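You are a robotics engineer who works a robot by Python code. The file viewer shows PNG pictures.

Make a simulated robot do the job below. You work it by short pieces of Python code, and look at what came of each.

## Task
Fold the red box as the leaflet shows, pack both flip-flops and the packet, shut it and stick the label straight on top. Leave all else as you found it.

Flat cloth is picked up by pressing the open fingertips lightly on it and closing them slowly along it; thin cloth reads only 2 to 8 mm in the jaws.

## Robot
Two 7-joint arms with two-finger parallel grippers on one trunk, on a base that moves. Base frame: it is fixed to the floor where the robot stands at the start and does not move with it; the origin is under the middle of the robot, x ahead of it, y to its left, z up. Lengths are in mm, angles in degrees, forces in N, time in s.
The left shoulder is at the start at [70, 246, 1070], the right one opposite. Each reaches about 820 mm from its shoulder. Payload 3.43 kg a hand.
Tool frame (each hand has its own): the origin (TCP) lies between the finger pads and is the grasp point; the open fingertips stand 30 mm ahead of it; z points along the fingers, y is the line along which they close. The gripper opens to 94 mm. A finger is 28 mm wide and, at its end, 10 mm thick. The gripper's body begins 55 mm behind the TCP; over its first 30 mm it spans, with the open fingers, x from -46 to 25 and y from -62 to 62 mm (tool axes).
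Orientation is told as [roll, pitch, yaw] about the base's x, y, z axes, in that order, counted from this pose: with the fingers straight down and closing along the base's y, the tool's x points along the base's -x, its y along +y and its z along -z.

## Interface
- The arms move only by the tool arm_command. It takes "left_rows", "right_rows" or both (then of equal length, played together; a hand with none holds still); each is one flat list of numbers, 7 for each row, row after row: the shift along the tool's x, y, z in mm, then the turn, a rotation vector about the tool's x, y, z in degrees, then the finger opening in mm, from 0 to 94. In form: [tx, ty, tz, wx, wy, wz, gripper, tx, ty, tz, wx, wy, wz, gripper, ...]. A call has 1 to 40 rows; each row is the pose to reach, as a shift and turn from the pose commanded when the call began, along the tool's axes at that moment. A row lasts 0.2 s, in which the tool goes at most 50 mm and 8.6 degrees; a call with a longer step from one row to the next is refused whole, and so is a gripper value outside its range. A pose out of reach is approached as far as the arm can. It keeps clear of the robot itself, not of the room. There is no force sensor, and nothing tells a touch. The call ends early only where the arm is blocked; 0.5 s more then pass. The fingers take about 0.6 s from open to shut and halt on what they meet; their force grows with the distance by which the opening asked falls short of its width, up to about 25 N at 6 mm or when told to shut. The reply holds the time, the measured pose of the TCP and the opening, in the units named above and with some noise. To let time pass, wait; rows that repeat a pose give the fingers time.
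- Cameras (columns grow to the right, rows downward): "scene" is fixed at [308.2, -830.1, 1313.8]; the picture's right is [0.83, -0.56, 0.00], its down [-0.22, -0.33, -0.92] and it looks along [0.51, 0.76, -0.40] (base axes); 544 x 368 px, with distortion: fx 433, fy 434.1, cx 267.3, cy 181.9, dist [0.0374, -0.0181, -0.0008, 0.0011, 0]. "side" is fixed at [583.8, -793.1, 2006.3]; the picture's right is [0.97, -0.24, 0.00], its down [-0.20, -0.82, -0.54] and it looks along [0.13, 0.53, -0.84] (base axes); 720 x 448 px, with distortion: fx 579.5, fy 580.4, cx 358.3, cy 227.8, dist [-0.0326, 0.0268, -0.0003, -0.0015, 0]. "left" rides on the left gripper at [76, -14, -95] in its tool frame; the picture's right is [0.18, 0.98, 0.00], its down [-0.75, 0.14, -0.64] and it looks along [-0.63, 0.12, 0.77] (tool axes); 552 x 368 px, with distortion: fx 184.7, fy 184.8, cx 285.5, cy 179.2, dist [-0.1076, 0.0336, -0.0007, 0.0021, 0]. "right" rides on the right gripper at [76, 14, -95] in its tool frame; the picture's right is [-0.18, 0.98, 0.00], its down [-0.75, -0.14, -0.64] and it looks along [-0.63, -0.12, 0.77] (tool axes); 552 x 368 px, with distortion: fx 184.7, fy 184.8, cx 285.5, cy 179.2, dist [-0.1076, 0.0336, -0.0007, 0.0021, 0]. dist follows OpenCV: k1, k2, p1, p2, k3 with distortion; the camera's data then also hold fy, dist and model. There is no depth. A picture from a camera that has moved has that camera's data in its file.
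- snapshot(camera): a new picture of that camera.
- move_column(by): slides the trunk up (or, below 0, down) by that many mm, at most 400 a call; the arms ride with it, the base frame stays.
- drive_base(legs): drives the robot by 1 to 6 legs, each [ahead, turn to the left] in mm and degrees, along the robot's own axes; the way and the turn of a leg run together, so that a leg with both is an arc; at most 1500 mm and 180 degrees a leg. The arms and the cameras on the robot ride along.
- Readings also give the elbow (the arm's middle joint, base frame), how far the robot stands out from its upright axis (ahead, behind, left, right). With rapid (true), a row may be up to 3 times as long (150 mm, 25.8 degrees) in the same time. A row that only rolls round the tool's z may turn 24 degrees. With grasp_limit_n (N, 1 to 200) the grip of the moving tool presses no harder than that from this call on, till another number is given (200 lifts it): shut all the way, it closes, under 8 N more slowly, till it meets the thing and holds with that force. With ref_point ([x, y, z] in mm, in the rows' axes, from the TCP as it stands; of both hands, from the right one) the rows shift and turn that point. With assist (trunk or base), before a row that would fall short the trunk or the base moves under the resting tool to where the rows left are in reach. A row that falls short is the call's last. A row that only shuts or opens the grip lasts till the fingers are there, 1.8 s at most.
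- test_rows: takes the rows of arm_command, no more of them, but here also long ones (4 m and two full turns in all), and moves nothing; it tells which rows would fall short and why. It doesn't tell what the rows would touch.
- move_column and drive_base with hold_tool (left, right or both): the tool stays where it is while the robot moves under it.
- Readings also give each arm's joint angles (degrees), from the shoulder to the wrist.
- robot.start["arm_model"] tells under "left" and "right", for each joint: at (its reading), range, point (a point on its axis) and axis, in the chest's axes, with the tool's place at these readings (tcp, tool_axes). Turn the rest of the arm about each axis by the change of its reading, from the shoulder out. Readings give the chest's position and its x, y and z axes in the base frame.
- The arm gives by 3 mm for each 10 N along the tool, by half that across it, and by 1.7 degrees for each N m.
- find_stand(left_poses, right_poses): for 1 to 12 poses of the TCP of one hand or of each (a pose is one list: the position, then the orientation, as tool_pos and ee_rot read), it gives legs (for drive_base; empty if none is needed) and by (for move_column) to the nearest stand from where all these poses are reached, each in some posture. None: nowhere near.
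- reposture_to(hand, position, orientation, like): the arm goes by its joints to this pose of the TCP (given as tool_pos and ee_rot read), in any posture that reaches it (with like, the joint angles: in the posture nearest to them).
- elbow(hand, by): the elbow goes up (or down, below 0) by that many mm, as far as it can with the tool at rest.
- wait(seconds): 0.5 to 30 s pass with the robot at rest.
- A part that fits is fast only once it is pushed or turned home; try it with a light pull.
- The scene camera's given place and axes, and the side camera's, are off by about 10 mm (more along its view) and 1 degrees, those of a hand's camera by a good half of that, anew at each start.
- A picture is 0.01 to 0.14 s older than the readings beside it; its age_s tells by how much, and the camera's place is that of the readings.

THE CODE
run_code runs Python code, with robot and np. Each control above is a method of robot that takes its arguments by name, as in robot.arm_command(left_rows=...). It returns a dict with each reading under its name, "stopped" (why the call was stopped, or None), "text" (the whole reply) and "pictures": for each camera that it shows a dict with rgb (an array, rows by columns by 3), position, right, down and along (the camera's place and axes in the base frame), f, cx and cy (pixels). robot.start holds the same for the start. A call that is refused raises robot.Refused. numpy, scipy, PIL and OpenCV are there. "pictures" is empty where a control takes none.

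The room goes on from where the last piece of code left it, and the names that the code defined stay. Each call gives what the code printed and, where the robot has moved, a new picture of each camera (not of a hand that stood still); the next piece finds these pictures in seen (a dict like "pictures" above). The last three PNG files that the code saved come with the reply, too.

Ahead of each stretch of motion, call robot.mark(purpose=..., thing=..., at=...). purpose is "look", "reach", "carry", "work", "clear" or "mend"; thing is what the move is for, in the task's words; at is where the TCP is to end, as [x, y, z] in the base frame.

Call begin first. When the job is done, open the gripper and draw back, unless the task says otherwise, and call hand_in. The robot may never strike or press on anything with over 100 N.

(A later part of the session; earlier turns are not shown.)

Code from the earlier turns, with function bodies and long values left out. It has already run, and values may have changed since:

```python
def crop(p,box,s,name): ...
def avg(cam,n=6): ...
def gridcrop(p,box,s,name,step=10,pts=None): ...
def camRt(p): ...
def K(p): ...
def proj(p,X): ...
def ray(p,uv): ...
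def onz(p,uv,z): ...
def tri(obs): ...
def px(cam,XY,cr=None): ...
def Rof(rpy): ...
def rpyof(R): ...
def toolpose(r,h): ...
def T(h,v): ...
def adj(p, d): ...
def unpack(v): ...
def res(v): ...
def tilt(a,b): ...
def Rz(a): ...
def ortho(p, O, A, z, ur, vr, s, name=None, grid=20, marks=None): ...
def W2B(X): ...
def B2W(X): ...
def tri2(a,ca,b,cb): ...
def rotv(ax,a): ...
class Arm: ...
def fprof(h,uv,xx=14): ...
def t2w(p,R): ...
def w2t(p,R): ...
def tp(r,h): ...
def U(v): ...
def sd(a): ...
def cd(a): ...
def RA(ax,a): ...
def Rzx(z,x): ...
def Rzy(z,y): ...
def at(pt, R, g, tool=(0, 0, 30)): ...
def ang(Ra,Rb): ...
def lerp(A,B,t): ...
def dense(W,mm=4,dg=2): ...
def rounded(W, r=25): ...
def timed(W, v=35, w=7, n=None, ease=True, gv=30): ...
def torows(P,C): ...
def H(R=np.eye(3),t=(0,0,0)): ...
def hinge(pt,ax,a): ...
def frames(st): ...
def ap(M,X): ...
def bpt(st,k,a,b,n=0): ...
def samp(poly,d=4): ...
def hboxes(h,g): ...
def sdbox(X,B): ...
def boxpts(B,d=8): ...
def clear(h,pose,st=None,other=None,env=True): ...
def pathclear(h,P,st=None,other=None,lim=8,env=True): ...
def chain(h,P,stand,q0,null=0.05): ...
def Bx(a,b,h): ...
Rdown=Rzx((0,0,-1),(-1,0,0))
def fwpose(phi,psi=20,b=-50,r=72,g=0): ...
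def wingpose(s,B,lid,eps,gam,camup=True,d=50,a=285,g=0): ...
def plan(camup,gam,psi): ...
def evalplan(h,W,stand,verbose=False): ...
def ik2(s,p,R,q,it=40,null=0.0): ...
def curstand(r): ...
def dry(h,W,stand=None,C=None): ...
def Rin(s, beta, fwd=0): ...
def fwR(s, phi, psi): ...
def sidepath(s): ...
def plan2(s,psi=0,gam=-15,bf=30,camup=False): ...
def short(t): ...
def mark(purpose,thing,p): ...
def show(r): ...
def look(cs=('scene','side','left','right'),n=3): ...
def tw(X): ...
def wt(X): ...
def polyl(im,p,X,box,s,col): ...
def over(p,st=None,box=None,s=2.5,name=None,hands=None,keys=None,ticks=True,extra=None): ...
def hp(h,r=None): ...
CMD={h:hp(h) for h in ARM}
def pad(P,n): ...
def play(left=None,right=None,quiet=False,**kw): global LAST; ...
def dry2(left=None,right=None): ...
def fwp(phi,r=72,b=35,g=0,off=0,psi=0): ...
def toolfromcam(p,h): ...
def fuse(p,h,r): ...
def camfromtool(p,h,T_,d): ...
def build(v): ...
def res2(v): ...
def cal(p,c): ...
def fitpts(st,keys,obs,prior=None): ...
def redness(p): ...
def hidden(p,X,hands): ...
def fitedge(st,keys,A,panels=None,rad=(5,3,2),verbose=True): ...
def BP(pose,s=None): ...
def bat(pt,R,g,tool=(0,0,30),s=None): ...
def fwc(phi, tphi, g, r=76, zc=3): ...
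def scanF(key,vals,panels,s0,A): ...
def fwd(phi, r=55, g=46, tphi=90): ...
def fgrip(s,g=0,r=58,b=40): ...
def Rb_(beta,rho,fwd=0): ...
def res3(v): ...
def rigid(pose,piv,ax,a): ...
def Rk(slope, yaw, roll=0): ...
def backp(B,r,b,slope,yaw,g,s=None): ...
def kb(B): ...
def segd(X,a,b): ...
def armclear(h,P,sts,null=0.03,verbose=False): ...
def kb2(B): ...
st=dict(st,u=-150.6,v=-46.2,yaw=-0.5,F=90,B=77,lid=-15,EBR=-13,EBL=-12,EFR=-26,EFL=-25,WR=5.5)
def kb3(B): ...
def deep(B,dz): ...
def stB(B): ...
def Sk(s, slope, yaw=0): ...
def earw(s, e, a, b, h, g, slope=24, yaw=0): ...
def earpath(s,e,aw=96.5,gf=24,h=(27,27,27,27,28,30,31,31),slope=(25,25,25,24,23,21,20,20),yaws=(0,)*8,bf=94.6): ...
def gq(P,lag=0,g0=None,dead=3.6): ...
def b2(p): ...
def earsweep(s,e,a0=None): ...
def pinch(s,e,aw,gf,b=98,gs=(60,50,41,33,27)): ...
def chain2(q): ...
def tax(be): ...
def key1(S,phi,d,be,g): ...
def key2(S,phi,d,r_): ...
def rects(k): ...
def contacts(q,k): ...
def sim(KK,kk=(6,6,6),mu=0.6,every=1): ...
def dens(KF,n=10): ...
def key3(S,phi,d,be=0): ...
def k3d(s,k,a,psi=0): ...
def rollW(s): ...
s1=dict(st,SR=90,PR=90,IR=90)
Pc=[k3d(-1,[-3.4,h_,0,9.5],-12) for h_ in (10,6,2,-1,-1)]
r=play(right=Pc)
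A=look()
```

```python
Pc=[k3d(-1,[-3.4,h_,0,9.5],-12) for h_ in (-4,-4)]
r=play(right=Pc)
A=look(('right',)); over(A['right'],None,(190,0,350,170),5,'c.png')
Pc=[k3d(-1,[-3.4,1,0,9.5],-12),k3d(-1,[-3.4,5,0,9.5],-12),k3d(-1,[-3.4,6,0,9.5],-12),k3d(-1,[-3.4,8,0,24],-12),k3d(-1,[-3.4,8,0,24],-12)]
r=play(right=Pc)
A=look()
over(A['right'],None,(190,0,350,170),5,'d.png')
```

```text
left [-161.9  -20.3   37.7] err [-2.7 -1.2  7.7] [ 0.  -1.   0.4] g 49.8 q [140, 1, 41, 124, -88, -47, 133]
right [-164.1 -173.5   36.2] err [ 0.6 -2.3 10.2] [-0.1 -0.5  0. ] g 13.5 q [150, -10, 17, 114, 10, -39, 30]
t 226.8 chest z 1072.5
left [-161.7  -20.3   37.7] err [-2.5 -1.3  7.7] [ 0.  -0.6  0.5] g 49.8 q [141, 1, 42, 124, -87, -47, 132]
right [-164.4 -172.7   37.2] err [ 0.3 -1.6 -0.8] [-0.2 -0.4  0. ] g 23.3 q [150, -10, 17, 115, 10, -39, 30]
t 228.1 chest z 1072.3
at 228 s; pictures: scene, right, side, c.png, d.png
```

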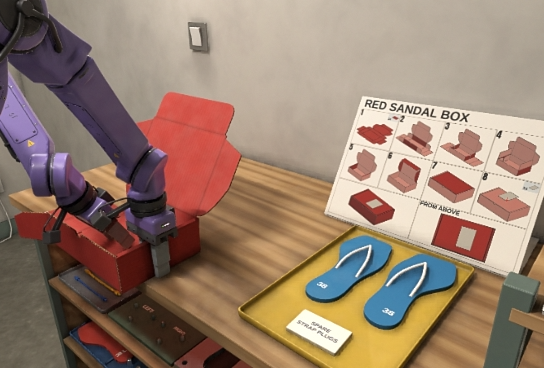

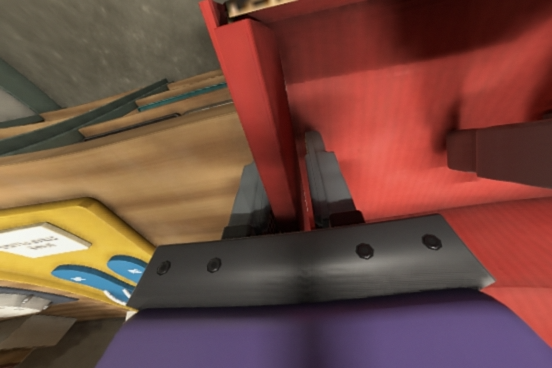

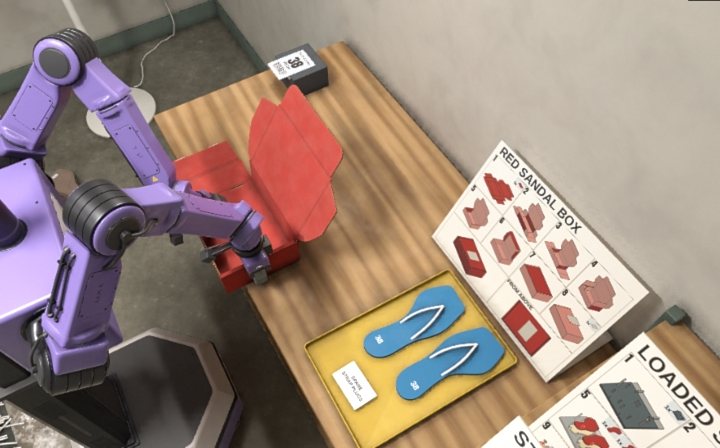

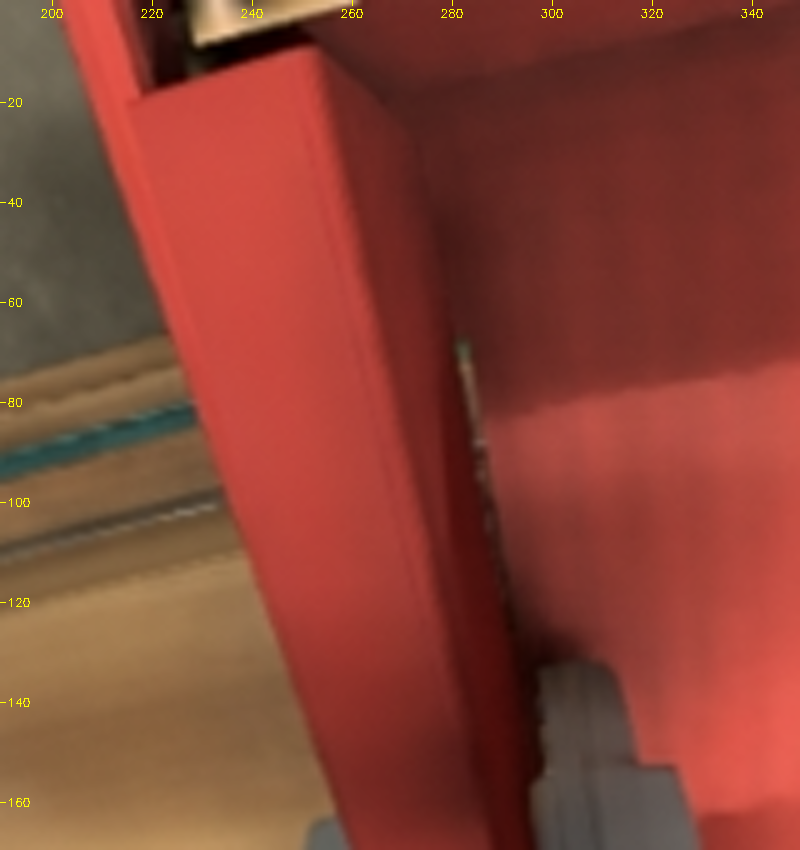

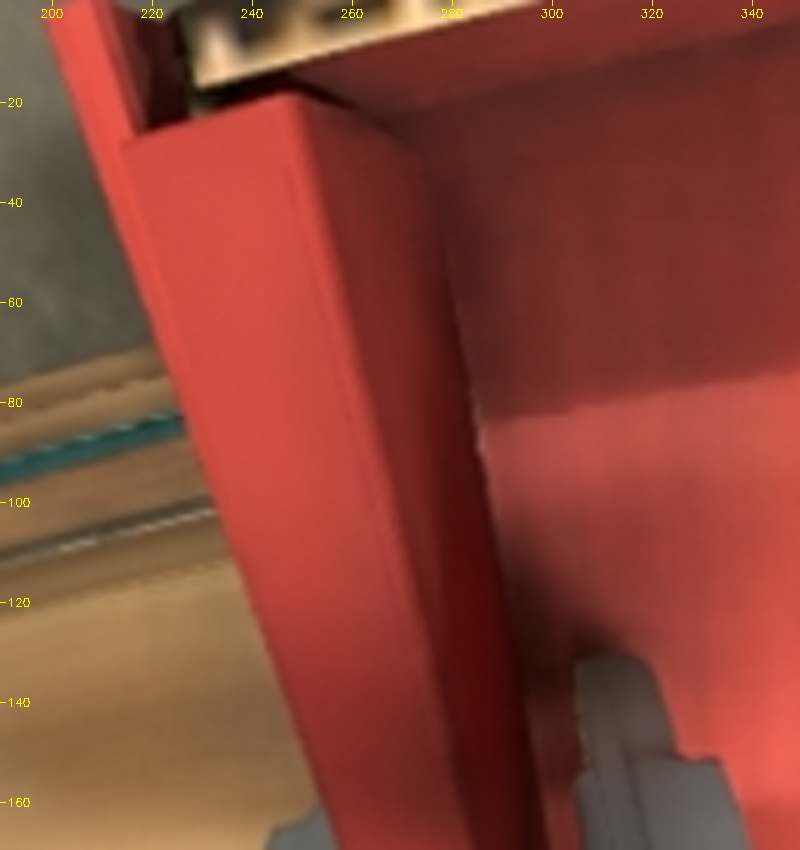

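```python
print([l for l in r['text'].split('\n') if not l.startswith(('left','right','chest'))])
st.update(SR=89,PR=90,IR=91,B=88,lid=-31)
A=look()
s1=fitedge(st,['u','v','yaw','B','lid','EBL','EFL'],{c:A[c] for c in ('scene','side')},panels=['T','WR','WL','IL','SL','EFL'],rad=(5,3,2))
over(A['side'],s1,(140,70,380,310),4,'a.png')
pl,Rl,gl=CMD['left']; Lc=hp('left')
up=(Lc[0]+[-2,10,35],Rl,50)
def blend(R0,R1,t): return lerp((np.zeros(3),R0,0),(np.zeros(3),R1,0),t)[1]
Rb=Sk(1,27)
Wt=[CMD['left'],(Lc[0]+[0,0,6],Rl,50),bat((0,70,55),blend(Rdown@np.eye(3) if False else Rl,Rb,0.15),40),bat((45,170,75),blend(Rl,Rb,0.55),25),bat((120,245,55),blend(Rl,Rb,0.95),20),earw(1,1,162,225,32,20,26),earw(1,1,158,188,27,20,25)]
Pt=gq(timed(rounded(Wt,25),34,7.5),0,50); print(len(Pt))
print(dry2(Pt+gq(timed(rounded([Pt[-1]]+earsweep(1,1),10),16,6,gv=16),0,20)))
pathclear('left',Pt,st,other=hp('right'),lim=15)
Q=armclear('left',Pt,st); print(np.round(Q[::3]).astype(int))
```

```text
['time_s: 228.1', 'trunk travel left (down, up): [-650.0, 190.0]', 'robot x, y, heading: [53.9, -117.0, 15.7]', 'stands out: [488.0, 272.0, 314.0, 310.0]']
edge {'u': (-150.0, 0.7), 'v': (-37.8, 0.4), 'yaw': (-1.0, 0.1), 'B': (87.3, 0.6), 'lid': (-31.4, 0.7), 'EBL': (-31.0, 16.0), 'EFL': (-29.2, 0.7)} n [164, 203] med 0.25
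20
every row is in reach
left 20 clear: fin+/EBL 7.9@19, tip+/base 8.5@0, tip-/base 9.3@0, tip+/table 10.5@0, tip-/table 11.2@0, tip+/EBL 13.4@17
left forearm gap [86, 110, 130, 143, 152, 153, 139, 126, 120, 117, 118, 123, 134, 149, 166, 171, 164, 148, 131, 123] ik err 0.0
[[141   4  42 125 -85 -47 129]
 [143  30  39 126 -64 -48 107]
 [138  46  39 118 -44 -56  95]
 [131  55  40 105 -25 -66  90]
 [121  57  43  90  -5 -74  88]
 [108  54  47  71  17 -86  92]
 [ 93  39  52  50  32 -92  96]]
at 228 s; pictures: scene, side, a.png
```

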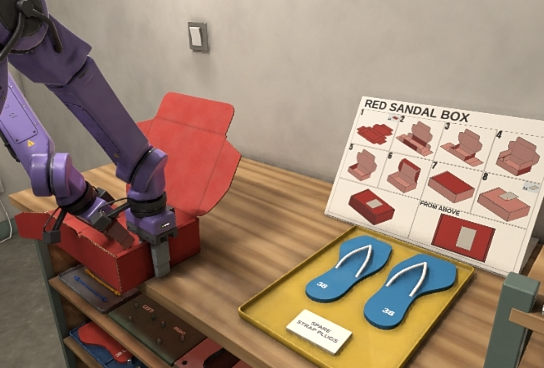

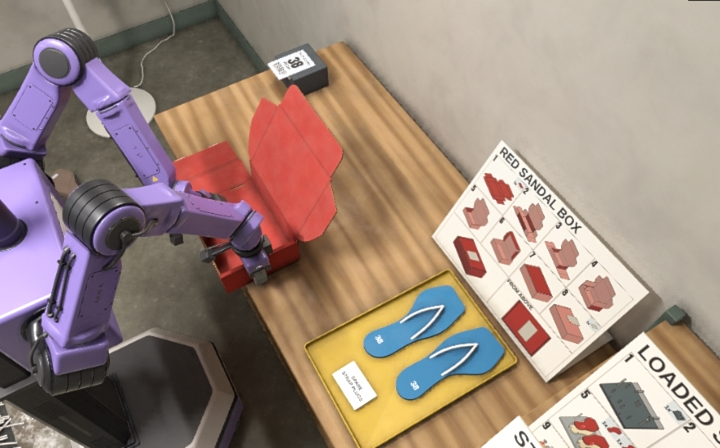

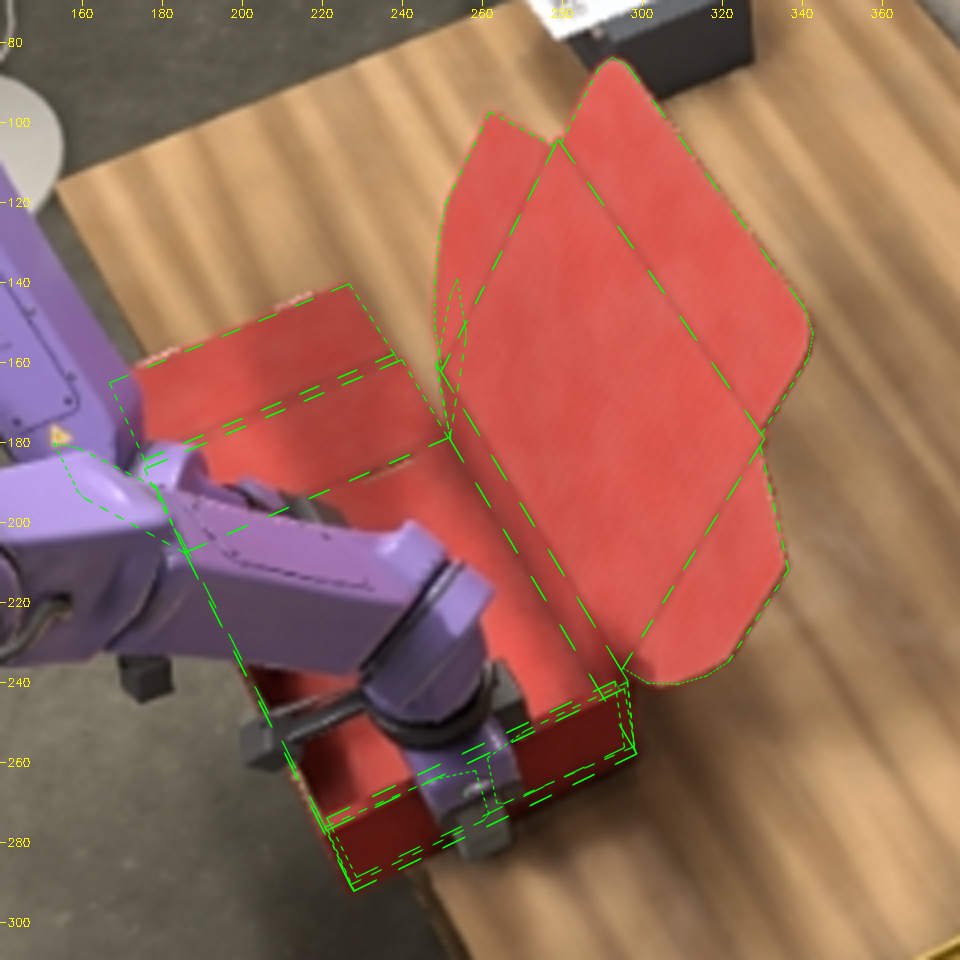

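```python
_play0=play
TXT=[]
def play(*a,**k):
    r=_play0(*a,**k); TXT.append(r['text'])
    ex=[l for l in r['text'].split('\n') if not l.startswith(('left','right','chest','time_s','trunk travel','robot x','stands out'))]
    if ex: print('EXTRA',ex)
    return r
mark('work','red box side wall',k3d(-1,[-3.4,3,0,0],-12)[0])
r=play(right=[k3d(-1,[-3.2,8,0,0],-12),k3d(-1,[-3.2,8,0,0],-12),k3d(-1,[-3.2,2.5,0,0],-12)])
mark('reach','red box ear',Pt[-1][0])
r=play(left=Pt)
A=look()
s1=fitedge(st,['u','v','yaw','B','lid','EFL'],{c:A[c] for c in ('scene','side')},panels=['T','WR','WL','IL','SL','EFL'],rad=(5,3,2))
over(A['side'],s1,(140,70,380,310),4,'a.png')
over(A['left'],s1,None,1.8,'c.png')
```

```text
left [-161.8  -20.3   37.7] err [-2.6 -1.2  7.7] [ 0.  -0.7  0.4] g 49.8 q [140, 1, 41, 124, -88, -47, 133]
right [-165.7 -173.    36.9] err [-1.  -1.6  4.4] [ 0.1 -0.2  0.1] g 13.2 q [150, -10, 17, 115, 10, -39, 30]
t 229.5 chest z 1072.2
left [ 26.1 172.6  38.9] err [-1.2 -1.3 -0.8] [-0.1 -0.1 -0.2] g 20.8 q [95, 39, 48, 52, 34, -89, 94]
right [-164.8 -172.    35.8] err [-0.1 -0.7  3.3] [-0.2 -0.3  0.1] g 13.2 q [151, -10, 17, 115, 10, -40, 30]
t 234.7 chest z 1069.0
edge {'u': (-150.0, 0.7), 'v': (-37.1, 0.4), 'yaw': (-1.2, 0.1), 'B': (86.9, 0.6), 'lid': (-31.0, 0.7), 'EFL': (-28.6, 0.6)} n [211, 213] med 0.26
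at 235 s; pictures: scene, right, left, side, a.png, c.png
```

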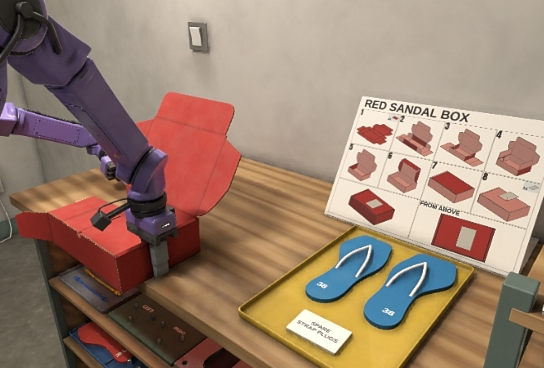

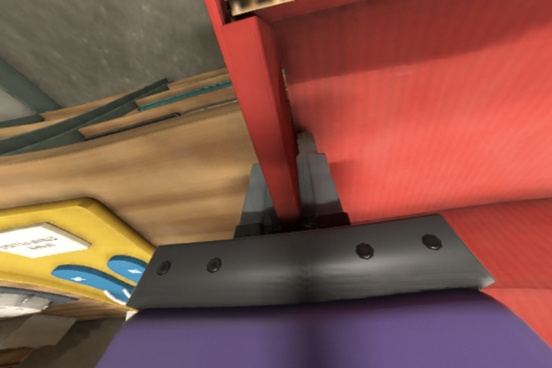

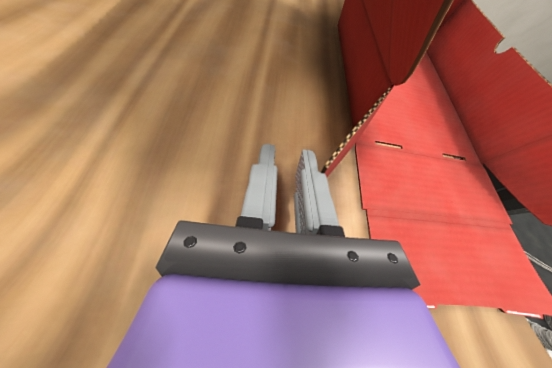

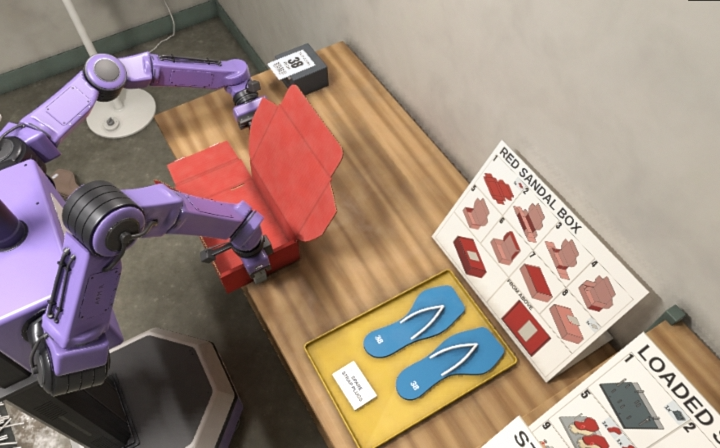

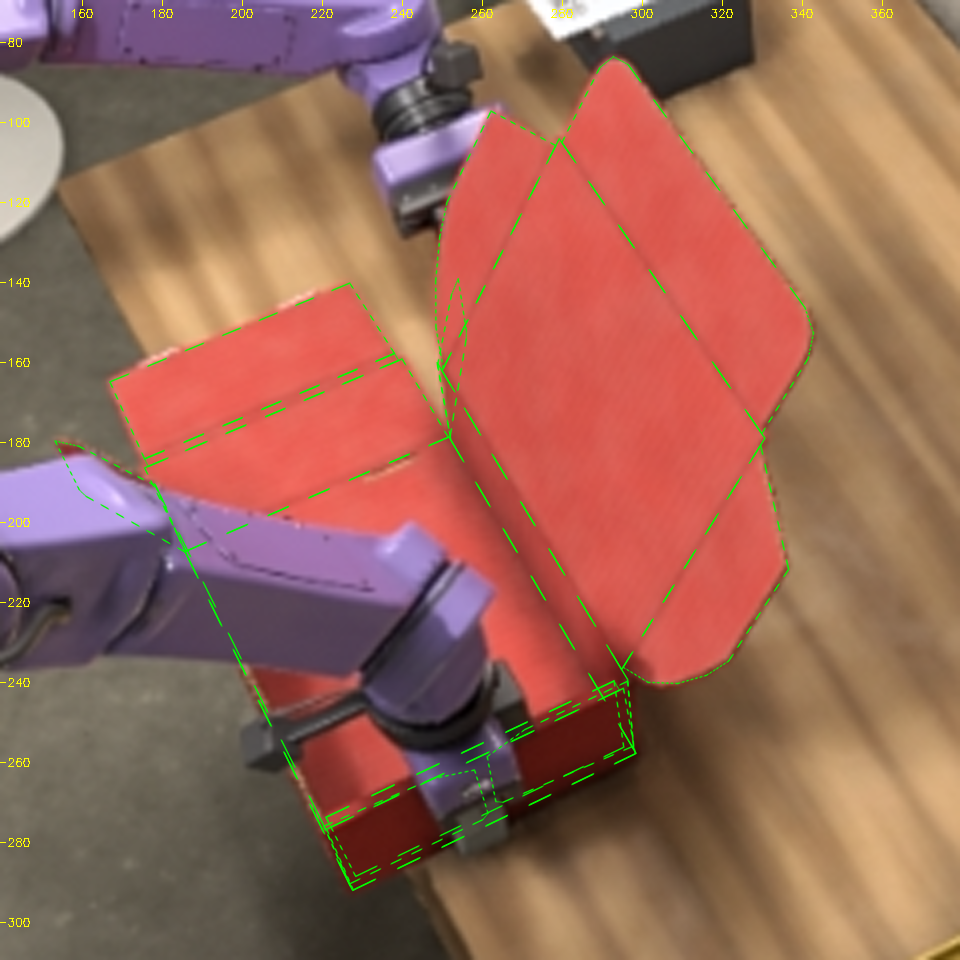

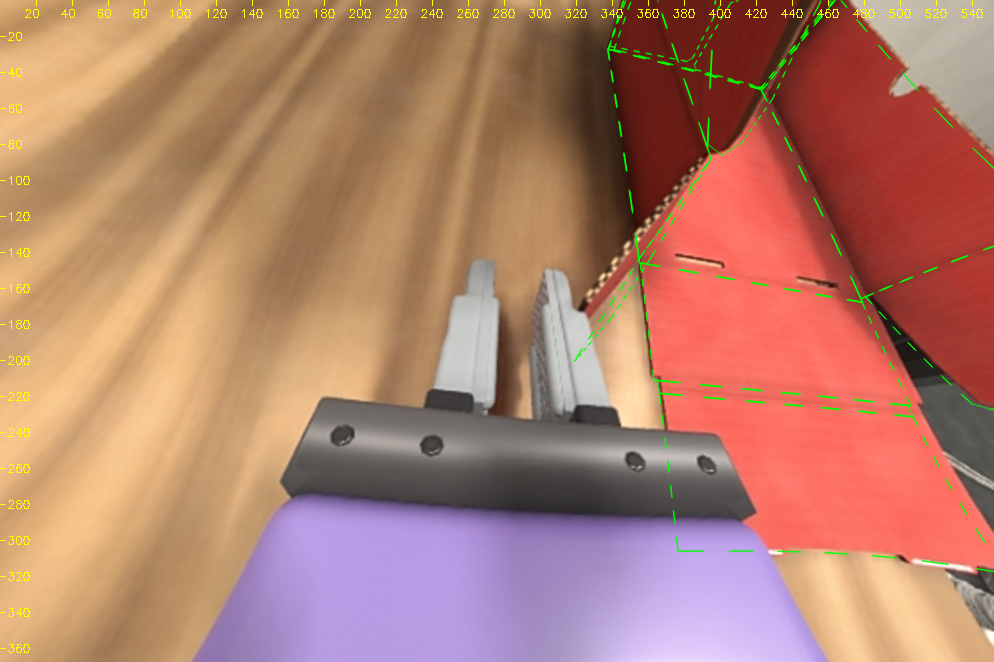

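```python
st.update(u=-150,v=-37.4,yaw=-1.2,B=87.3,EBL=-33,EFL=-28.5)
for yw in (0,-6,-10,-14):
  for sl in (17,20):
    for b_ in (98,103):
        print(yw,sl,b_,end=' '); pathclear('left',[earw(1,1,68,b_,31,22,sl,yw),earw(1,1,37,b_,31,70,sl,yw)],dict(st,EBL=170,B=89),lim=22)
```

```text
0 17 98 left 2 clear: fin-/B 2.0@0, fin-/EBL 2.0@0, tip-/B 2.2@0, tip-/EBL 3.8@0, cam/WL 6.1@0, body/SL 9.9@1, tip+/EBL 10.6@0, body/table 11.9@1, fin+/EBL 15.2@0, body/PL 15.3@0, tip+/base 15.6@0, tip-/base 16.1@0, tip+/B 17.3@0, body/IL 17.4@1, fin+/B 17.5@0, tip+/table 17.6@0, tip-/table 17.6@0, fin-/lid 20.8@0, body/WL 21.0@0
0 17 103 left 2 clear: fin-/B 2.1@0, fin-/EBL 2.1@0, tip-/B 2.2@0, tip-/EBL 2.8@0, cam/WL 9.2@0, body/SL 9.9@1, tip+/EBL 11.5@0, body/table 11.9@1, body/PL 13.9@1, tip+/base 15.6@0, body/IL 15.9@1, fin+/EBL 16.0@0, tip-/base 16.1@0, tip+/B 17.3@0, fin+/B 17.4@0, tip+/table 17.6@0, tip-/table 17.6@0
0 20 98 left 2 clear: fin-/B 2.0@0, fin-/EBL 2.0@0, tip-/B 2.1@0, tip-/EBL 3.8@0, cam/WL 4.1@0, tip+/EBL 10.5@0, body/SL 14.9@1, fin+/EBL 15.0@0, tip+/base 15.8@0, tip-/base 16.3@0, body/WL 16.5@1, body/table 16.8@0, tip+/B 17.3@0, fin+/B 17.5@0, tip+/table 17.8@0, tip-/table 17.8@0, fin-/lid 18.7@0, fin-/WL 20.1@0, body/PL 20.5@0
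0 20 103 left 2 clear: fin-/B 2.0@0, fin-/EBL 2.0@0, tip-/B 2.1@0, tip-/EBL 2.6@0, cam/WL 6.9@0, tip+/EBL 11.4@0, body/SL 14.9@1, tip+/base 15.9@1, fin+/EBL 15.9@0, tip-/base 16.3@0, body/table 16.8@0, tip+/B 17.3@0, fin+/B 17.5@0, tip+/table 17.8@0, tip-/table 17.8@0, body/PL 18.8@0, body/WL 19.8@1, fin-/lid 20.3@0, body/IL 21.2@0, fin-/WL 21.8@0
-6 17 98 left 2 clear: fin-/B -2.1@0, fin-/EBL -2.1@0, tip-/B -0.8@0, tip-/EBL 0.3@0, body/SL 8.4@0, body/table 10.3@0, tip+/EBL 10.8@0, body/PL 15.3@0, tip+/base 15.5@1, tip-/base 16.9@0, tip+/B 17.3@0, body/IL 17.4@1, tip+/table 17.5@1, fin+/EBL 18.1@0, tip-/table 18.4@0, cam/WL 18.9@0, fin+/B 20.3@0, fin-/lid 20.6@0
-6 17 103 left 2 clear: fin-/B -1.5@0, fin-/EBL -1.5@0, tip-/B -0.6@0, tip-/EBL -0.5@0, body/SL 8.3@0, body/table 10.3@0, tip+/EBL 11.6@0, body/PL 13.9@1, tip+/base 15.5@1, body/IL 15.9@1, tip-/base 16.9@0, tip+/B 17.4@0, tip+/table 17.5@1, tip-/table 18.4@0, fin+/EBL 18.9@0, fin+/B 20.3@0, cam/WL 21.9@0
-6 20 98 left 2 clear: fin-/B -2.3@0, fin-/EBL -2.3@0, tip-/B -0.7@0, tip-/EBL 0.3@0, tip+/EBL 10.6@0, body/SL 13.0@0, body/table 15.0@0, tip+/base 15.7@0, tip-/base 17.2@0, cam/WL 17.2@0, tip+/B 17.4@0, tip+/table 17.7@1, fin+/EBL 17.9@0, body/WL 18.1@0, fin-/lid 18.5@0, tip-/table 18.8@0, fin-/WL 20.1@0, fin+/B 20.4@0, body/PL 20.5@0, tip-/lid 21.7@0
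-6 20 103 left 2 clear: fin-/B -1.7@0, fin-/EBL -1.7@0, tip-/B -0.8@0, tip-/EBL -0.5@0, tip+/EBL 11.5@0, body/SL 13.1@0, body/table 15.0@0, tip+/base 15.7@1, tip-/base 17.2@0, tip+/B 17.4@0, tip+/table 17.7@1, fin+/EBL 18.8@0, body/PL 18.8@0, tip-/table 18.8@0, cam/WL 19.7@0, fin-/lid 20.2@0, fin+/B 20.3@0, body/IL 21.2@0, body/WL 21.5@0, tip-/lid 21.7@0, fin-/WL 21.8@0
-10 17 98 left 2 clear: fin-/B -4.5@0, fin-/EBL -4.5@0, tip-/B -2.5@0, tip-/EBL -1.7@0, body/SL 7.3@0, body/table 9.1@0, tip+/EBL 10.9@0, body/PL 15.3@0, tip+/base 15.5@1, tip-/base 17.3@0, tip+/B 17.4@0, body/IL 17.4@1, tip+/table 17.4@1, tip-/table 19.0@0, fin+/EBL 20.0@0, fin-/lid 20.6@0
-10 17 103 left 2 clear: fin-/B -3.7@0, fin-/EBL -3.7@0, tip-/B -2.6@0, tip-/EBL -2.3@0, body/SL 7.2@0, body/table 9.1@0, tip+/EBL 11.7@0, body/PL 13.9@1, tip+/base 15.4@1, body/IL 15.9@1, tip-/base 17.3@0, tip+/B 17.4@0, tip+/table 17.4@1, tip-/table 19.0@0, fin+/EBL 20.8@0
-10 20 98 left 2 clear: fin-/B -4.8@0, fin-/EBL -4.8@0, tip-/B -2.5@0, tip-/EBL -1.6@0, tip+/EBL 10.7@0, body/SL 11.7@0, body/table 13.7@0, tip+/base 15.6@1, tip+/B 17.4@0, tip+/table 17.5@0, tip-/base 17.8@0, fin-/lid 18.5@0, tip-/table 19.4@0, body/WL 19.5@0, fin+/EBL 19.7@0, fin-/WL 20.1@0, body/PL 20.5@0, tip-/lid 21.0@0
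-10 20 103 left 2 clear: fin-/B -3.9@0, fin-/EBL -3.9@0, tip-/B -2.4@0, tip-/EBL -2.4@0, tip+/EBL 11.6@0, body/SL 11.8@0, body/table 13.7@0, tip+/base 15.6@1, tip+/B 17.4@0, tip+/table 17.5@0, tip-/base 17.8@0, body/PL 18.8@0, tip-/table 19.4@0, fin-/lid 20.2@0, fin+/EBL 20.7@0, tip-/lid 21.0@0, body/IL 21.2@0, fin-/WL 21.8@0
-14 17 98 left 2 clear: fin-/B -6.7@0, fin-/EBL -6.7@0, tip-/B -4.2@0, tip-/EBL -3.4@0, body/SL 6.1@0, body/table 7.9@0, tip+/EBL 11.0@0, body/PL 15.3@0, tip+/base 15.4@1, tip+/table 17.3@1, body/IL 17.4@1, tip+/B 17.5@0, tip-/base 17.8@0, tip-/table 19.5@0, fin-/lid 20.6@0, tip-/lid 21.6@0, fin+/EBL 21.9@0
-14 17 103 left 2 clear: tip-/B -4.3@0, tip-/EBL -4.2@0, fin-/B -3.0@0, fin-/EBL -3.0@0, body/SL 6.0@0, body/table 7.9@0, tip+/EBL 11.8@0, body/PL 13.9@1, tip+/base 15.3@1, body/IL 15.9@1, tip+/table 17.3@1, tip+/B 17.5@0, tip-/base 17.8@0, tip-/table 19.5@0
-14 20 98 left 2 clear: fin-/B -7.0@0, fin-/EBL -7.0@0, tip-/B -4.2@0, tip-/EBL -3.6@0, body/SL 10.3@0, tip+/EBL 10.9@0, body/table 12.2@0, tip+/base 15.5@1, tip+/table 17.4@0, tip+/B 17.5@0, tip-/base 18.3@0, fin-/lid 18.5@0, fin-/WL 20.1@0, tip-/table 20.1@0, tip-/lid 20.2@0, body/PL 20.5@0, body/WL 21.1@0, fin+/EBL 21.6@0, tip-/WL 21.8@0
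-14 20 103 left 2 clear: tip-/B -4.4@0, tip-/EBL -4.1@0, fin-/B -3.8@0, fin-/EBL -3.8@0, body/SL 10.3@0, tip+/EBL 11.7@0, body/table 12.2@0, tip+/base 15.5@1, tip+/table 17.4@0, tip+/B 17.5@0, tip-/base 18.4@0, body/PL 18.8@0, tip-/table 20.1@0, fin-/lid 20.2@0, tip-/lid 20.5@0, body/IL 21.2@0, fin-/WL 21.8@0
at 235 s; pictures: none, as the robot has not moved
```

```python
K_=[(122,190,20,27,25,0),(85,194,34,27,25,0),(50,183,62,27,25,-1),(29,159,88,27,24,-3),(25,132,88,28,22,-5),(29,110,84,30,20,-6),(37,99,74,31,19,-6)]
Pe=gq(timed(rounded([CMD['left']]+[earw(1,1,a,b,h,g,sl,y) for a,b,g,h,sl,y in K_],10),16,6,gv=16),0,20); print(len(Pe),[round(p[2]) for p in Pe]); print(dry2(Pe))
pathclear('left',Pe,dict(st,EBL=175,B=92),lim=10)
mark('work','red box ear',Pe[-1][0])
r=play(left=Pe)
A=look()
s1=dict(st,EBL=124)
s1=fitedge(s1,['u','v','yaw','B','lid'],{c:A[c] for c in ('scene','side')},panels=['T','WR','WL','IL','SL'],rad=(8,5,3,2))
over(A['side'],s1,(140,70,380,310),4,'a.png')
over(A['left'],s1,None,1.8,'c.png')
```

```text
13 [20, 20, 20, 28, 37, 52, 68, 85, 85, 85, 85, 79, 74]
every row is in reach
left 13 clear: 
left [-73.1  92.5  41.9] err [-1.4  0.2 -0.2] [-0.2 -0.   0.1] g 73.7 q [102, 56, 50, 96, 22, -52, 76]
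right [-164.4 -171.8   35.6] err [ 0.3 -0.5  3.1] [-0.2 -0.3  0.1] g 13.2 q [150, -10, 17, 115, 10, -39, 30]
t 237.9 chest z 1072.3
edge {'u': (-152.8, 0.7), 'v': (-36.9, 0.4), 'yaw': (-1.1, 0.1), 'B': (84.6, 0.7), 'lid': (-28.4, 0.8)} n [146, 178] med 0.25
at 238 s; pictures: scene, left, side, a.png, c.png
```

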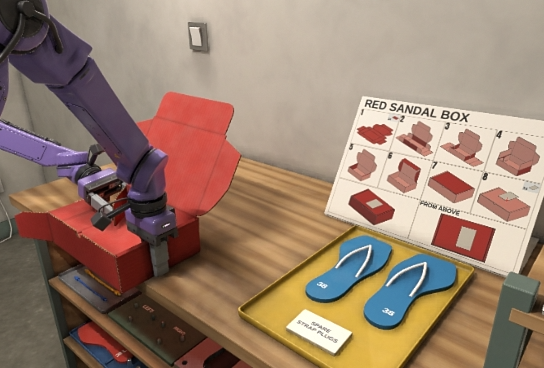

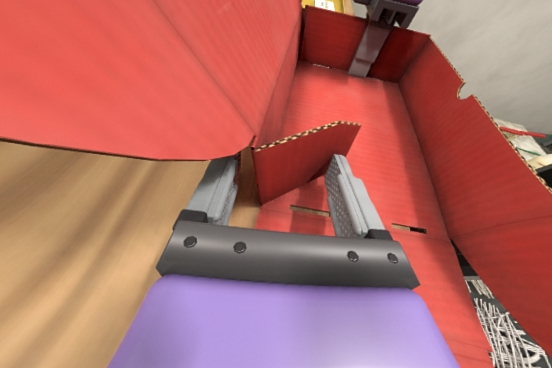

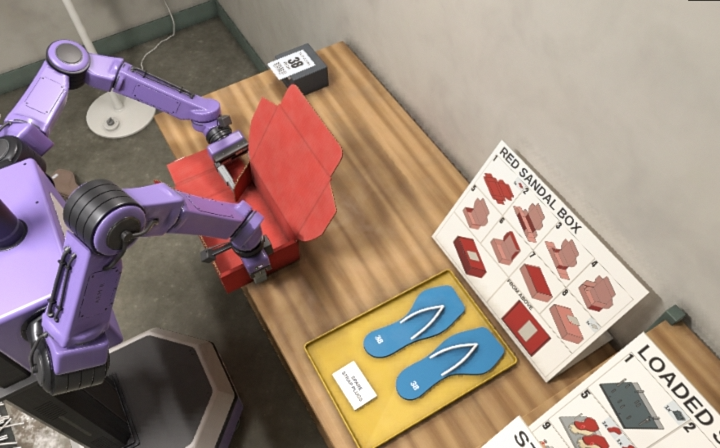

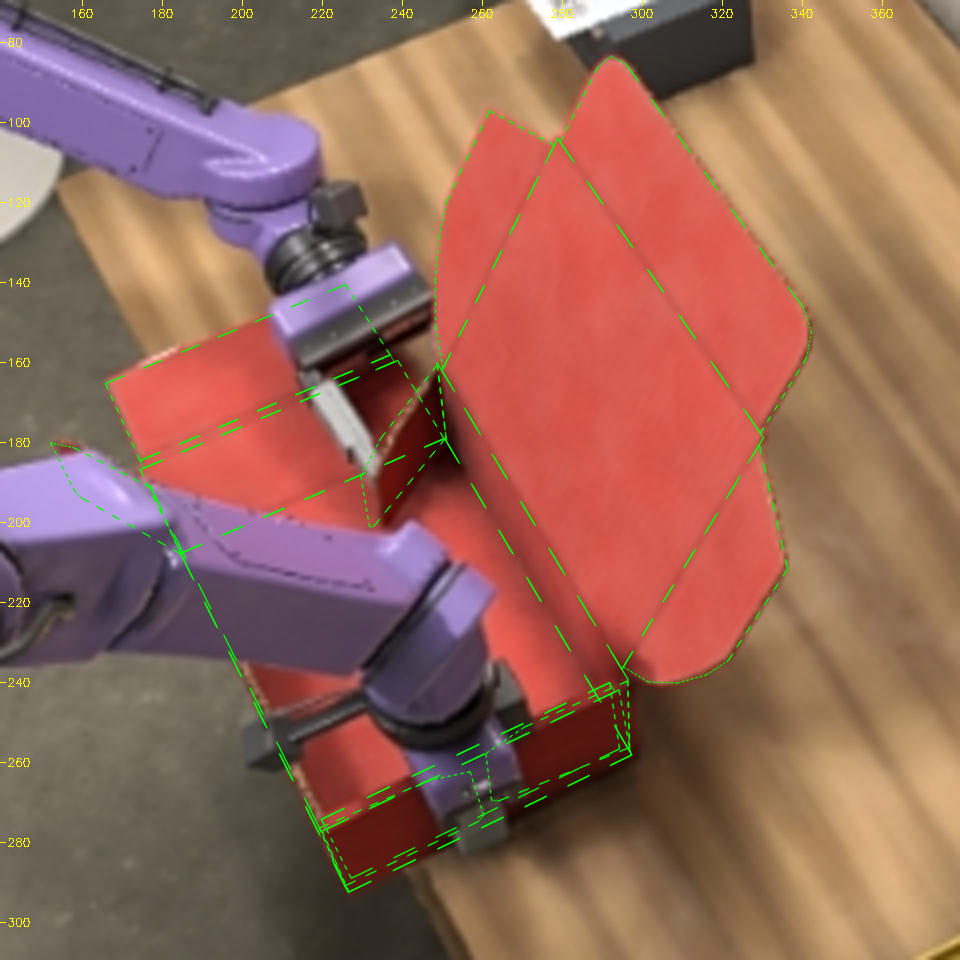

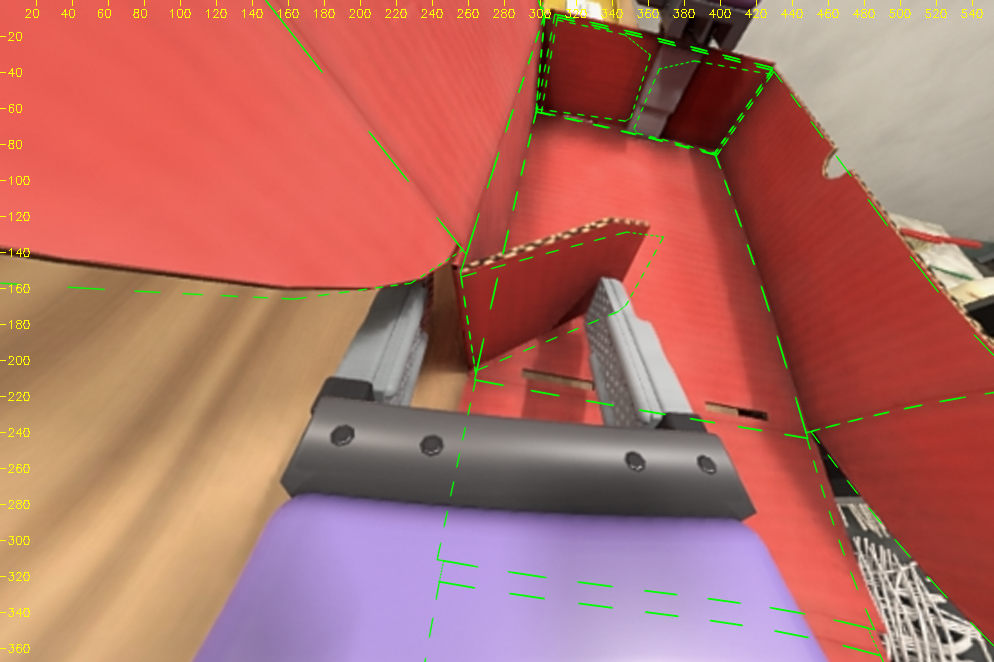

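```python
st.update(u=-151,v=-37.2,yaw=-1.1)
def pinch(s,e,aw,gf,b=98,gs=(64,54,45,37,31),sl=20,yw=0):
    return [earw(s,e,aw+max(0,(g-35)*0.2)-g-5,b,31,g,sl,yw) for g in list(gs)+[gf]]
Pp=gq(pinch(1,1,100,25.5,99,sl=19,yw=-6),1,74); print([round(p[2]) for p in Pp])
r=play(left=Pp)
A=look()
s1=dict(st,EBL=160)
over(A['side'],s1,(200,130,300,220),8,'a.png')
over(A['left'],s1,(200,40,400,240),4,'c.png')
```

```text
[74, 64, 54, 45, 37, 31, 26]
left [-65.6  90.2  40.3] err [-1.1  0.1 -1. ] [-0.  -0.1 -0. ] g 23.7 q [101, 55, 50, 94, 23, -53, 76]
right [-164.3 -171.6   35.3] err [ 0.4 -0.3  2.8] [-0.1 -0.3  0.1] g 13.5 q [150, -10, 17, 115, 10, -39, 30]
t 240.1 chest z 1072.4
at 240 s; pictures: scene, left, side, a.png, c.png
```

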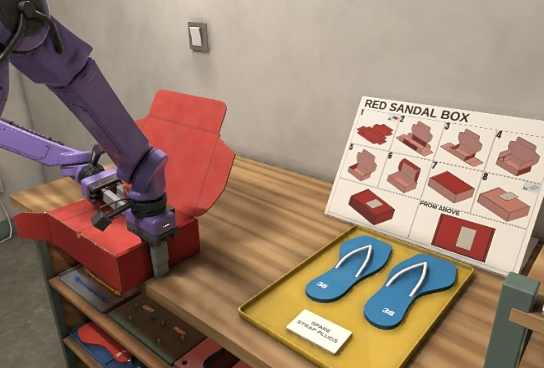

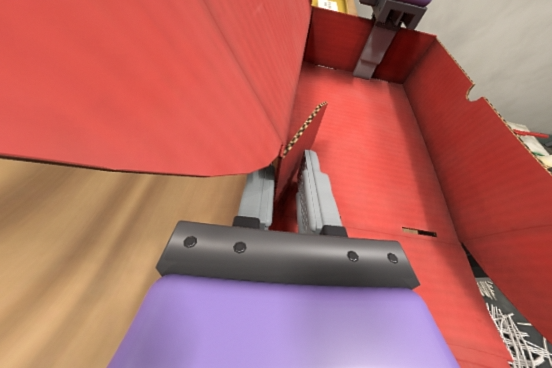

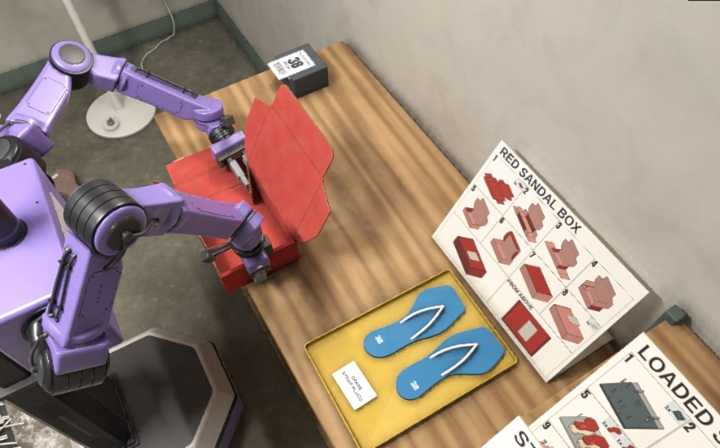

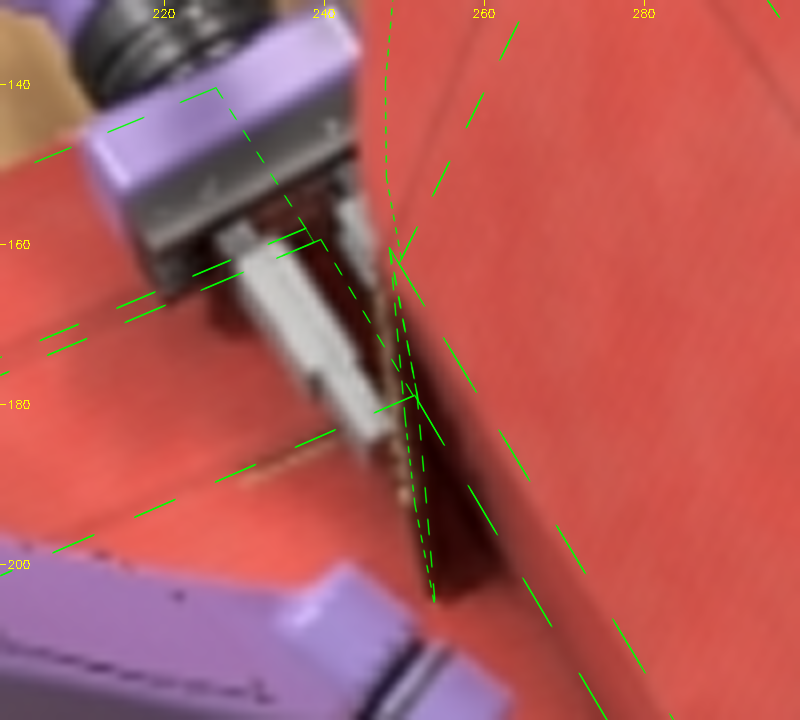

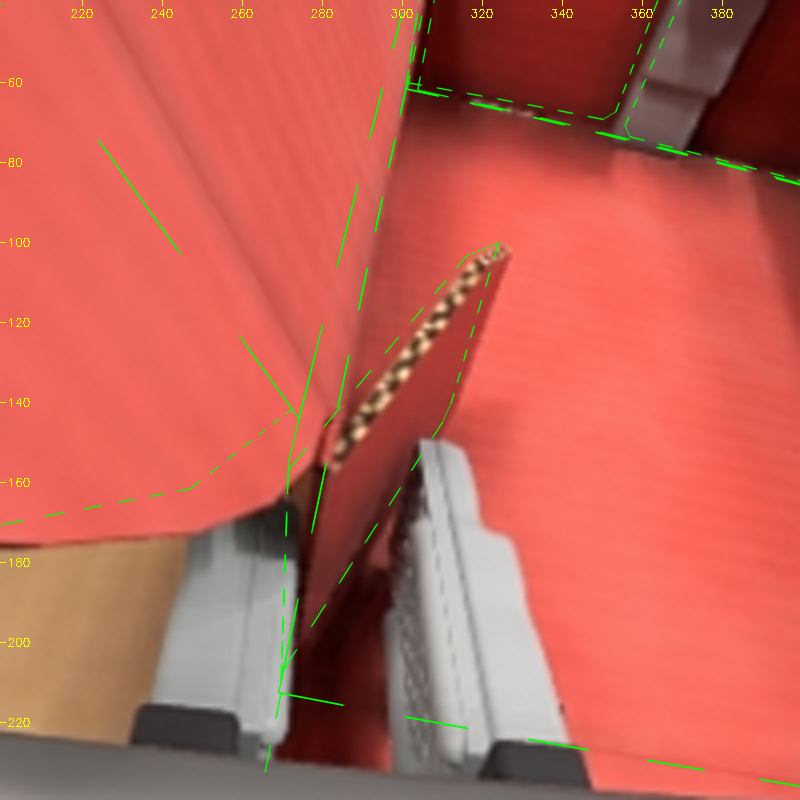

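```python
p,R,g=CMD['left']; y=R[:,1]*np.sign(R[0,1])   # y: toward the back
rel=gq([(p-y*(gg-25.5)/2,R,gg) for gg in (31,38,46,55,65)],1,25.5)
Wt=[rel[-1],earw(1,1,30,138,34,66,22,-4),earw(1,1,5,177,38,50,25),earw(1,-1,55,230,42,26,28),earw(1,-1,140,242,36,20,28),earw(1,-1,158,216,30,20,26),earw(1,-1,153,187,27,20,25)]
Pt=gq(timed(rounded(Wt,25),32,6),0,65)
print(dry2(rel+Pt))
pathclear('left',Pt,dict(st,EBL=92),other=hp('right'),lim=15)
Q=armclear('left',rel+Pt,st); print(np.round(Q[-1]))
r=robot.wait(seconds=8); LAST=r; print(r['left_gripper_width'])
mark('reach','red box ear',Pt[-1][0])
r=play(left=rel+Pt)
A=look()
s1=dict(st,EBL=90)
s1=fitedge(s1,['u','v','yaw','B','lid'],{c:A[c] for c in ('scene','side')},panels=['T','WR','WL','IL','SL'],rad=(8,5,3,2))
over(A['side'],dict(st,EBL=90),(140,110,340,310),4.5,'a.png')
over(A['left'],dict(st,EBL=90),None,1.8,'c.png')
```

```text
every row is in reach
left 13 clear: tip+/EBL -5.8@0, fin+/EBL -2.8@0, tip-/B 3.1@0, tip-/EBL 3.1@0, fin-/B 3.3@0, fin-/EBL 3.3@0, fin-/EFL 8.0@12, body/SL 14.0@0, tip-/EFL 14.0@12
left forearm gap [54, 54, 54, 54, 53, 53, 61, 79, 97, 111, 121, 131, 141, 147, 151, 157, 148, 131, 124] ik err 0.0
[117. 122.  41. 135. -29. -80. 116.]
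25.9
left [-314.6  180.    38.3] err [ 0.2 -0.2 -1.4] [ 0.2 -0.  -0. ] g 20.1 q [120, 124, 40, 136, -31, -83, 119]
right [-163.7 -172.3   35.6] err [ 1.  -1.   3.1] [0.  0.2 0.2] g 12.9 q [150, -10, 17, 114, 10, -40, 30]
t 252.4 chest z 1071.4
edge {'u': (-152.7, 0.8), 'v': (-36.2, 0.4), 'yaw': (-0.8, 0.1), 'B': (91.6, 0.6), 'lid': (-30.1, 0.7)} n [157, 219] med 0.26
at 252 s; pictures: scene, left, side, a.png, c.png
```

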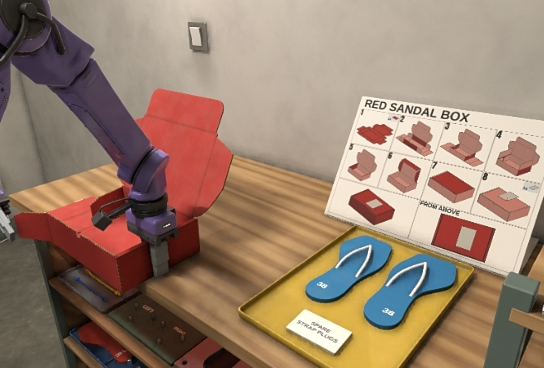

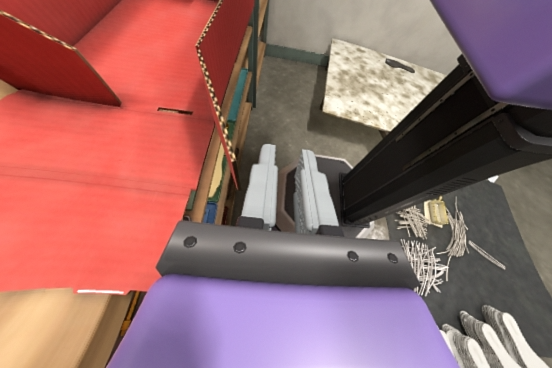

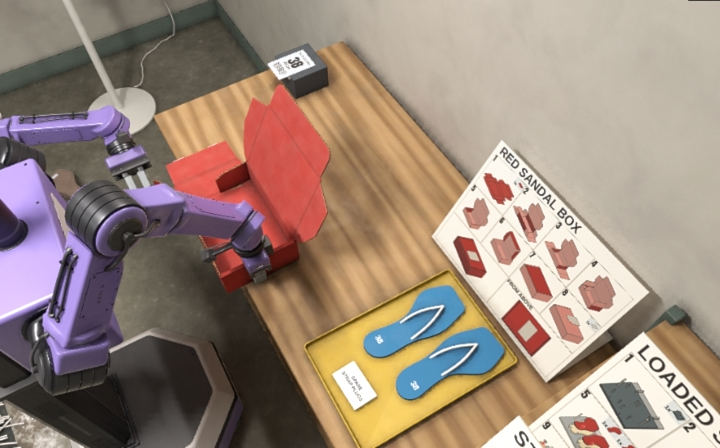

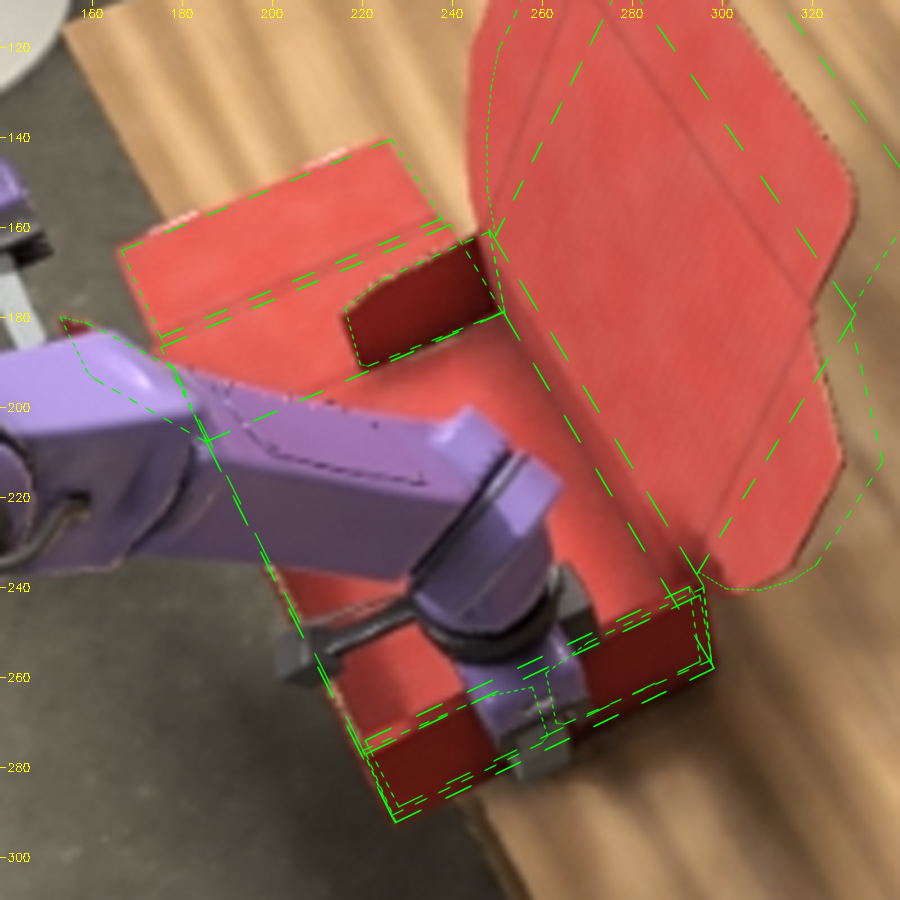

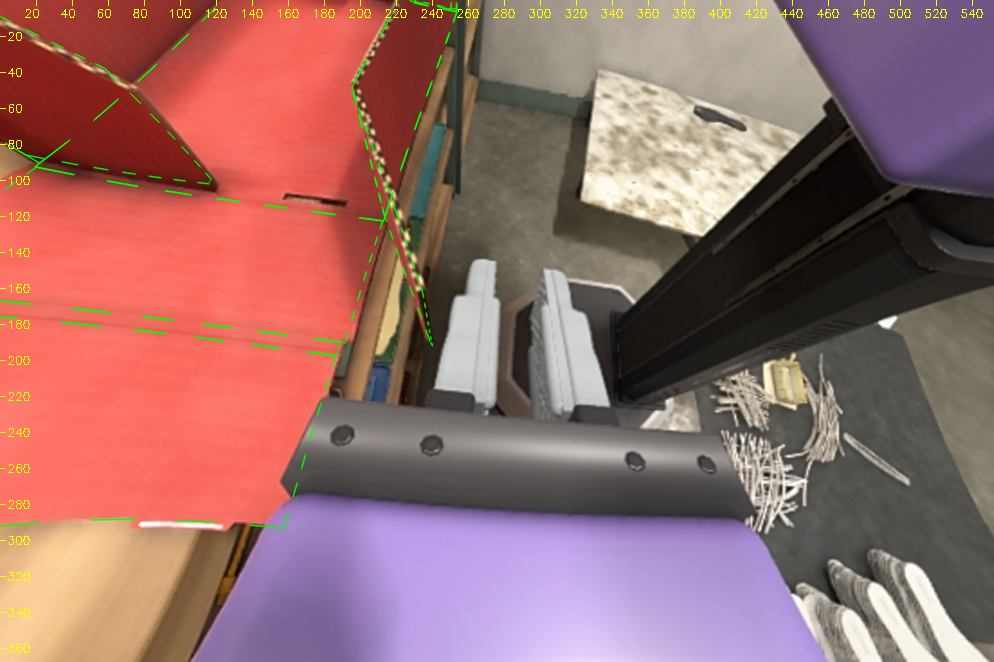

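```python
st.update(u=-151.3,v=-37.0,yaw=-0.9,B=90.5,lid=-30,EBL=89)
Pe=gq(timed(rounded([CMD['left']]+earsweep(1,-1),10),16,6,gv=16),0,20); print(len(Pe),[round(p[2]) for p in Pe]); print(dry2(Pe))
pathclear('left',Pe,dict(st,EFL=170),other=hp('right'),lim=12)
mark('work','red box ear',Pe[-1][0])
r=play(left=Pe)
A=look()
s1=dict(st,EFL=126)
over(A['side'],s1,(140,110,340,310),4.5,'a.png')
over(A['left'],s1,None,1.8,'c.png')
```

```text
13 [20, 20, 20, 30, 42, 57, 72, 87, 87, 87, 83, 75, 70]
every row is in reach
left 13 clear: 
left [-226.6   89.4   39.9] err [-0.3 -1.  -1.4] [0.1 0.1 0. ] g 70.0 q [126, 74, 23, 126, 7, -44, 76]
right [-163.5 -172.4   35.6] err [ 1.2 -1.1  3.1] [0.2 0.2 0. ] g 12.9 q [150, -10, 17, 114, 10, -40, 30]
t 256.3 chest z 1070.1
at 256 s; pictures: scene, left, side, a.png, c.png
```

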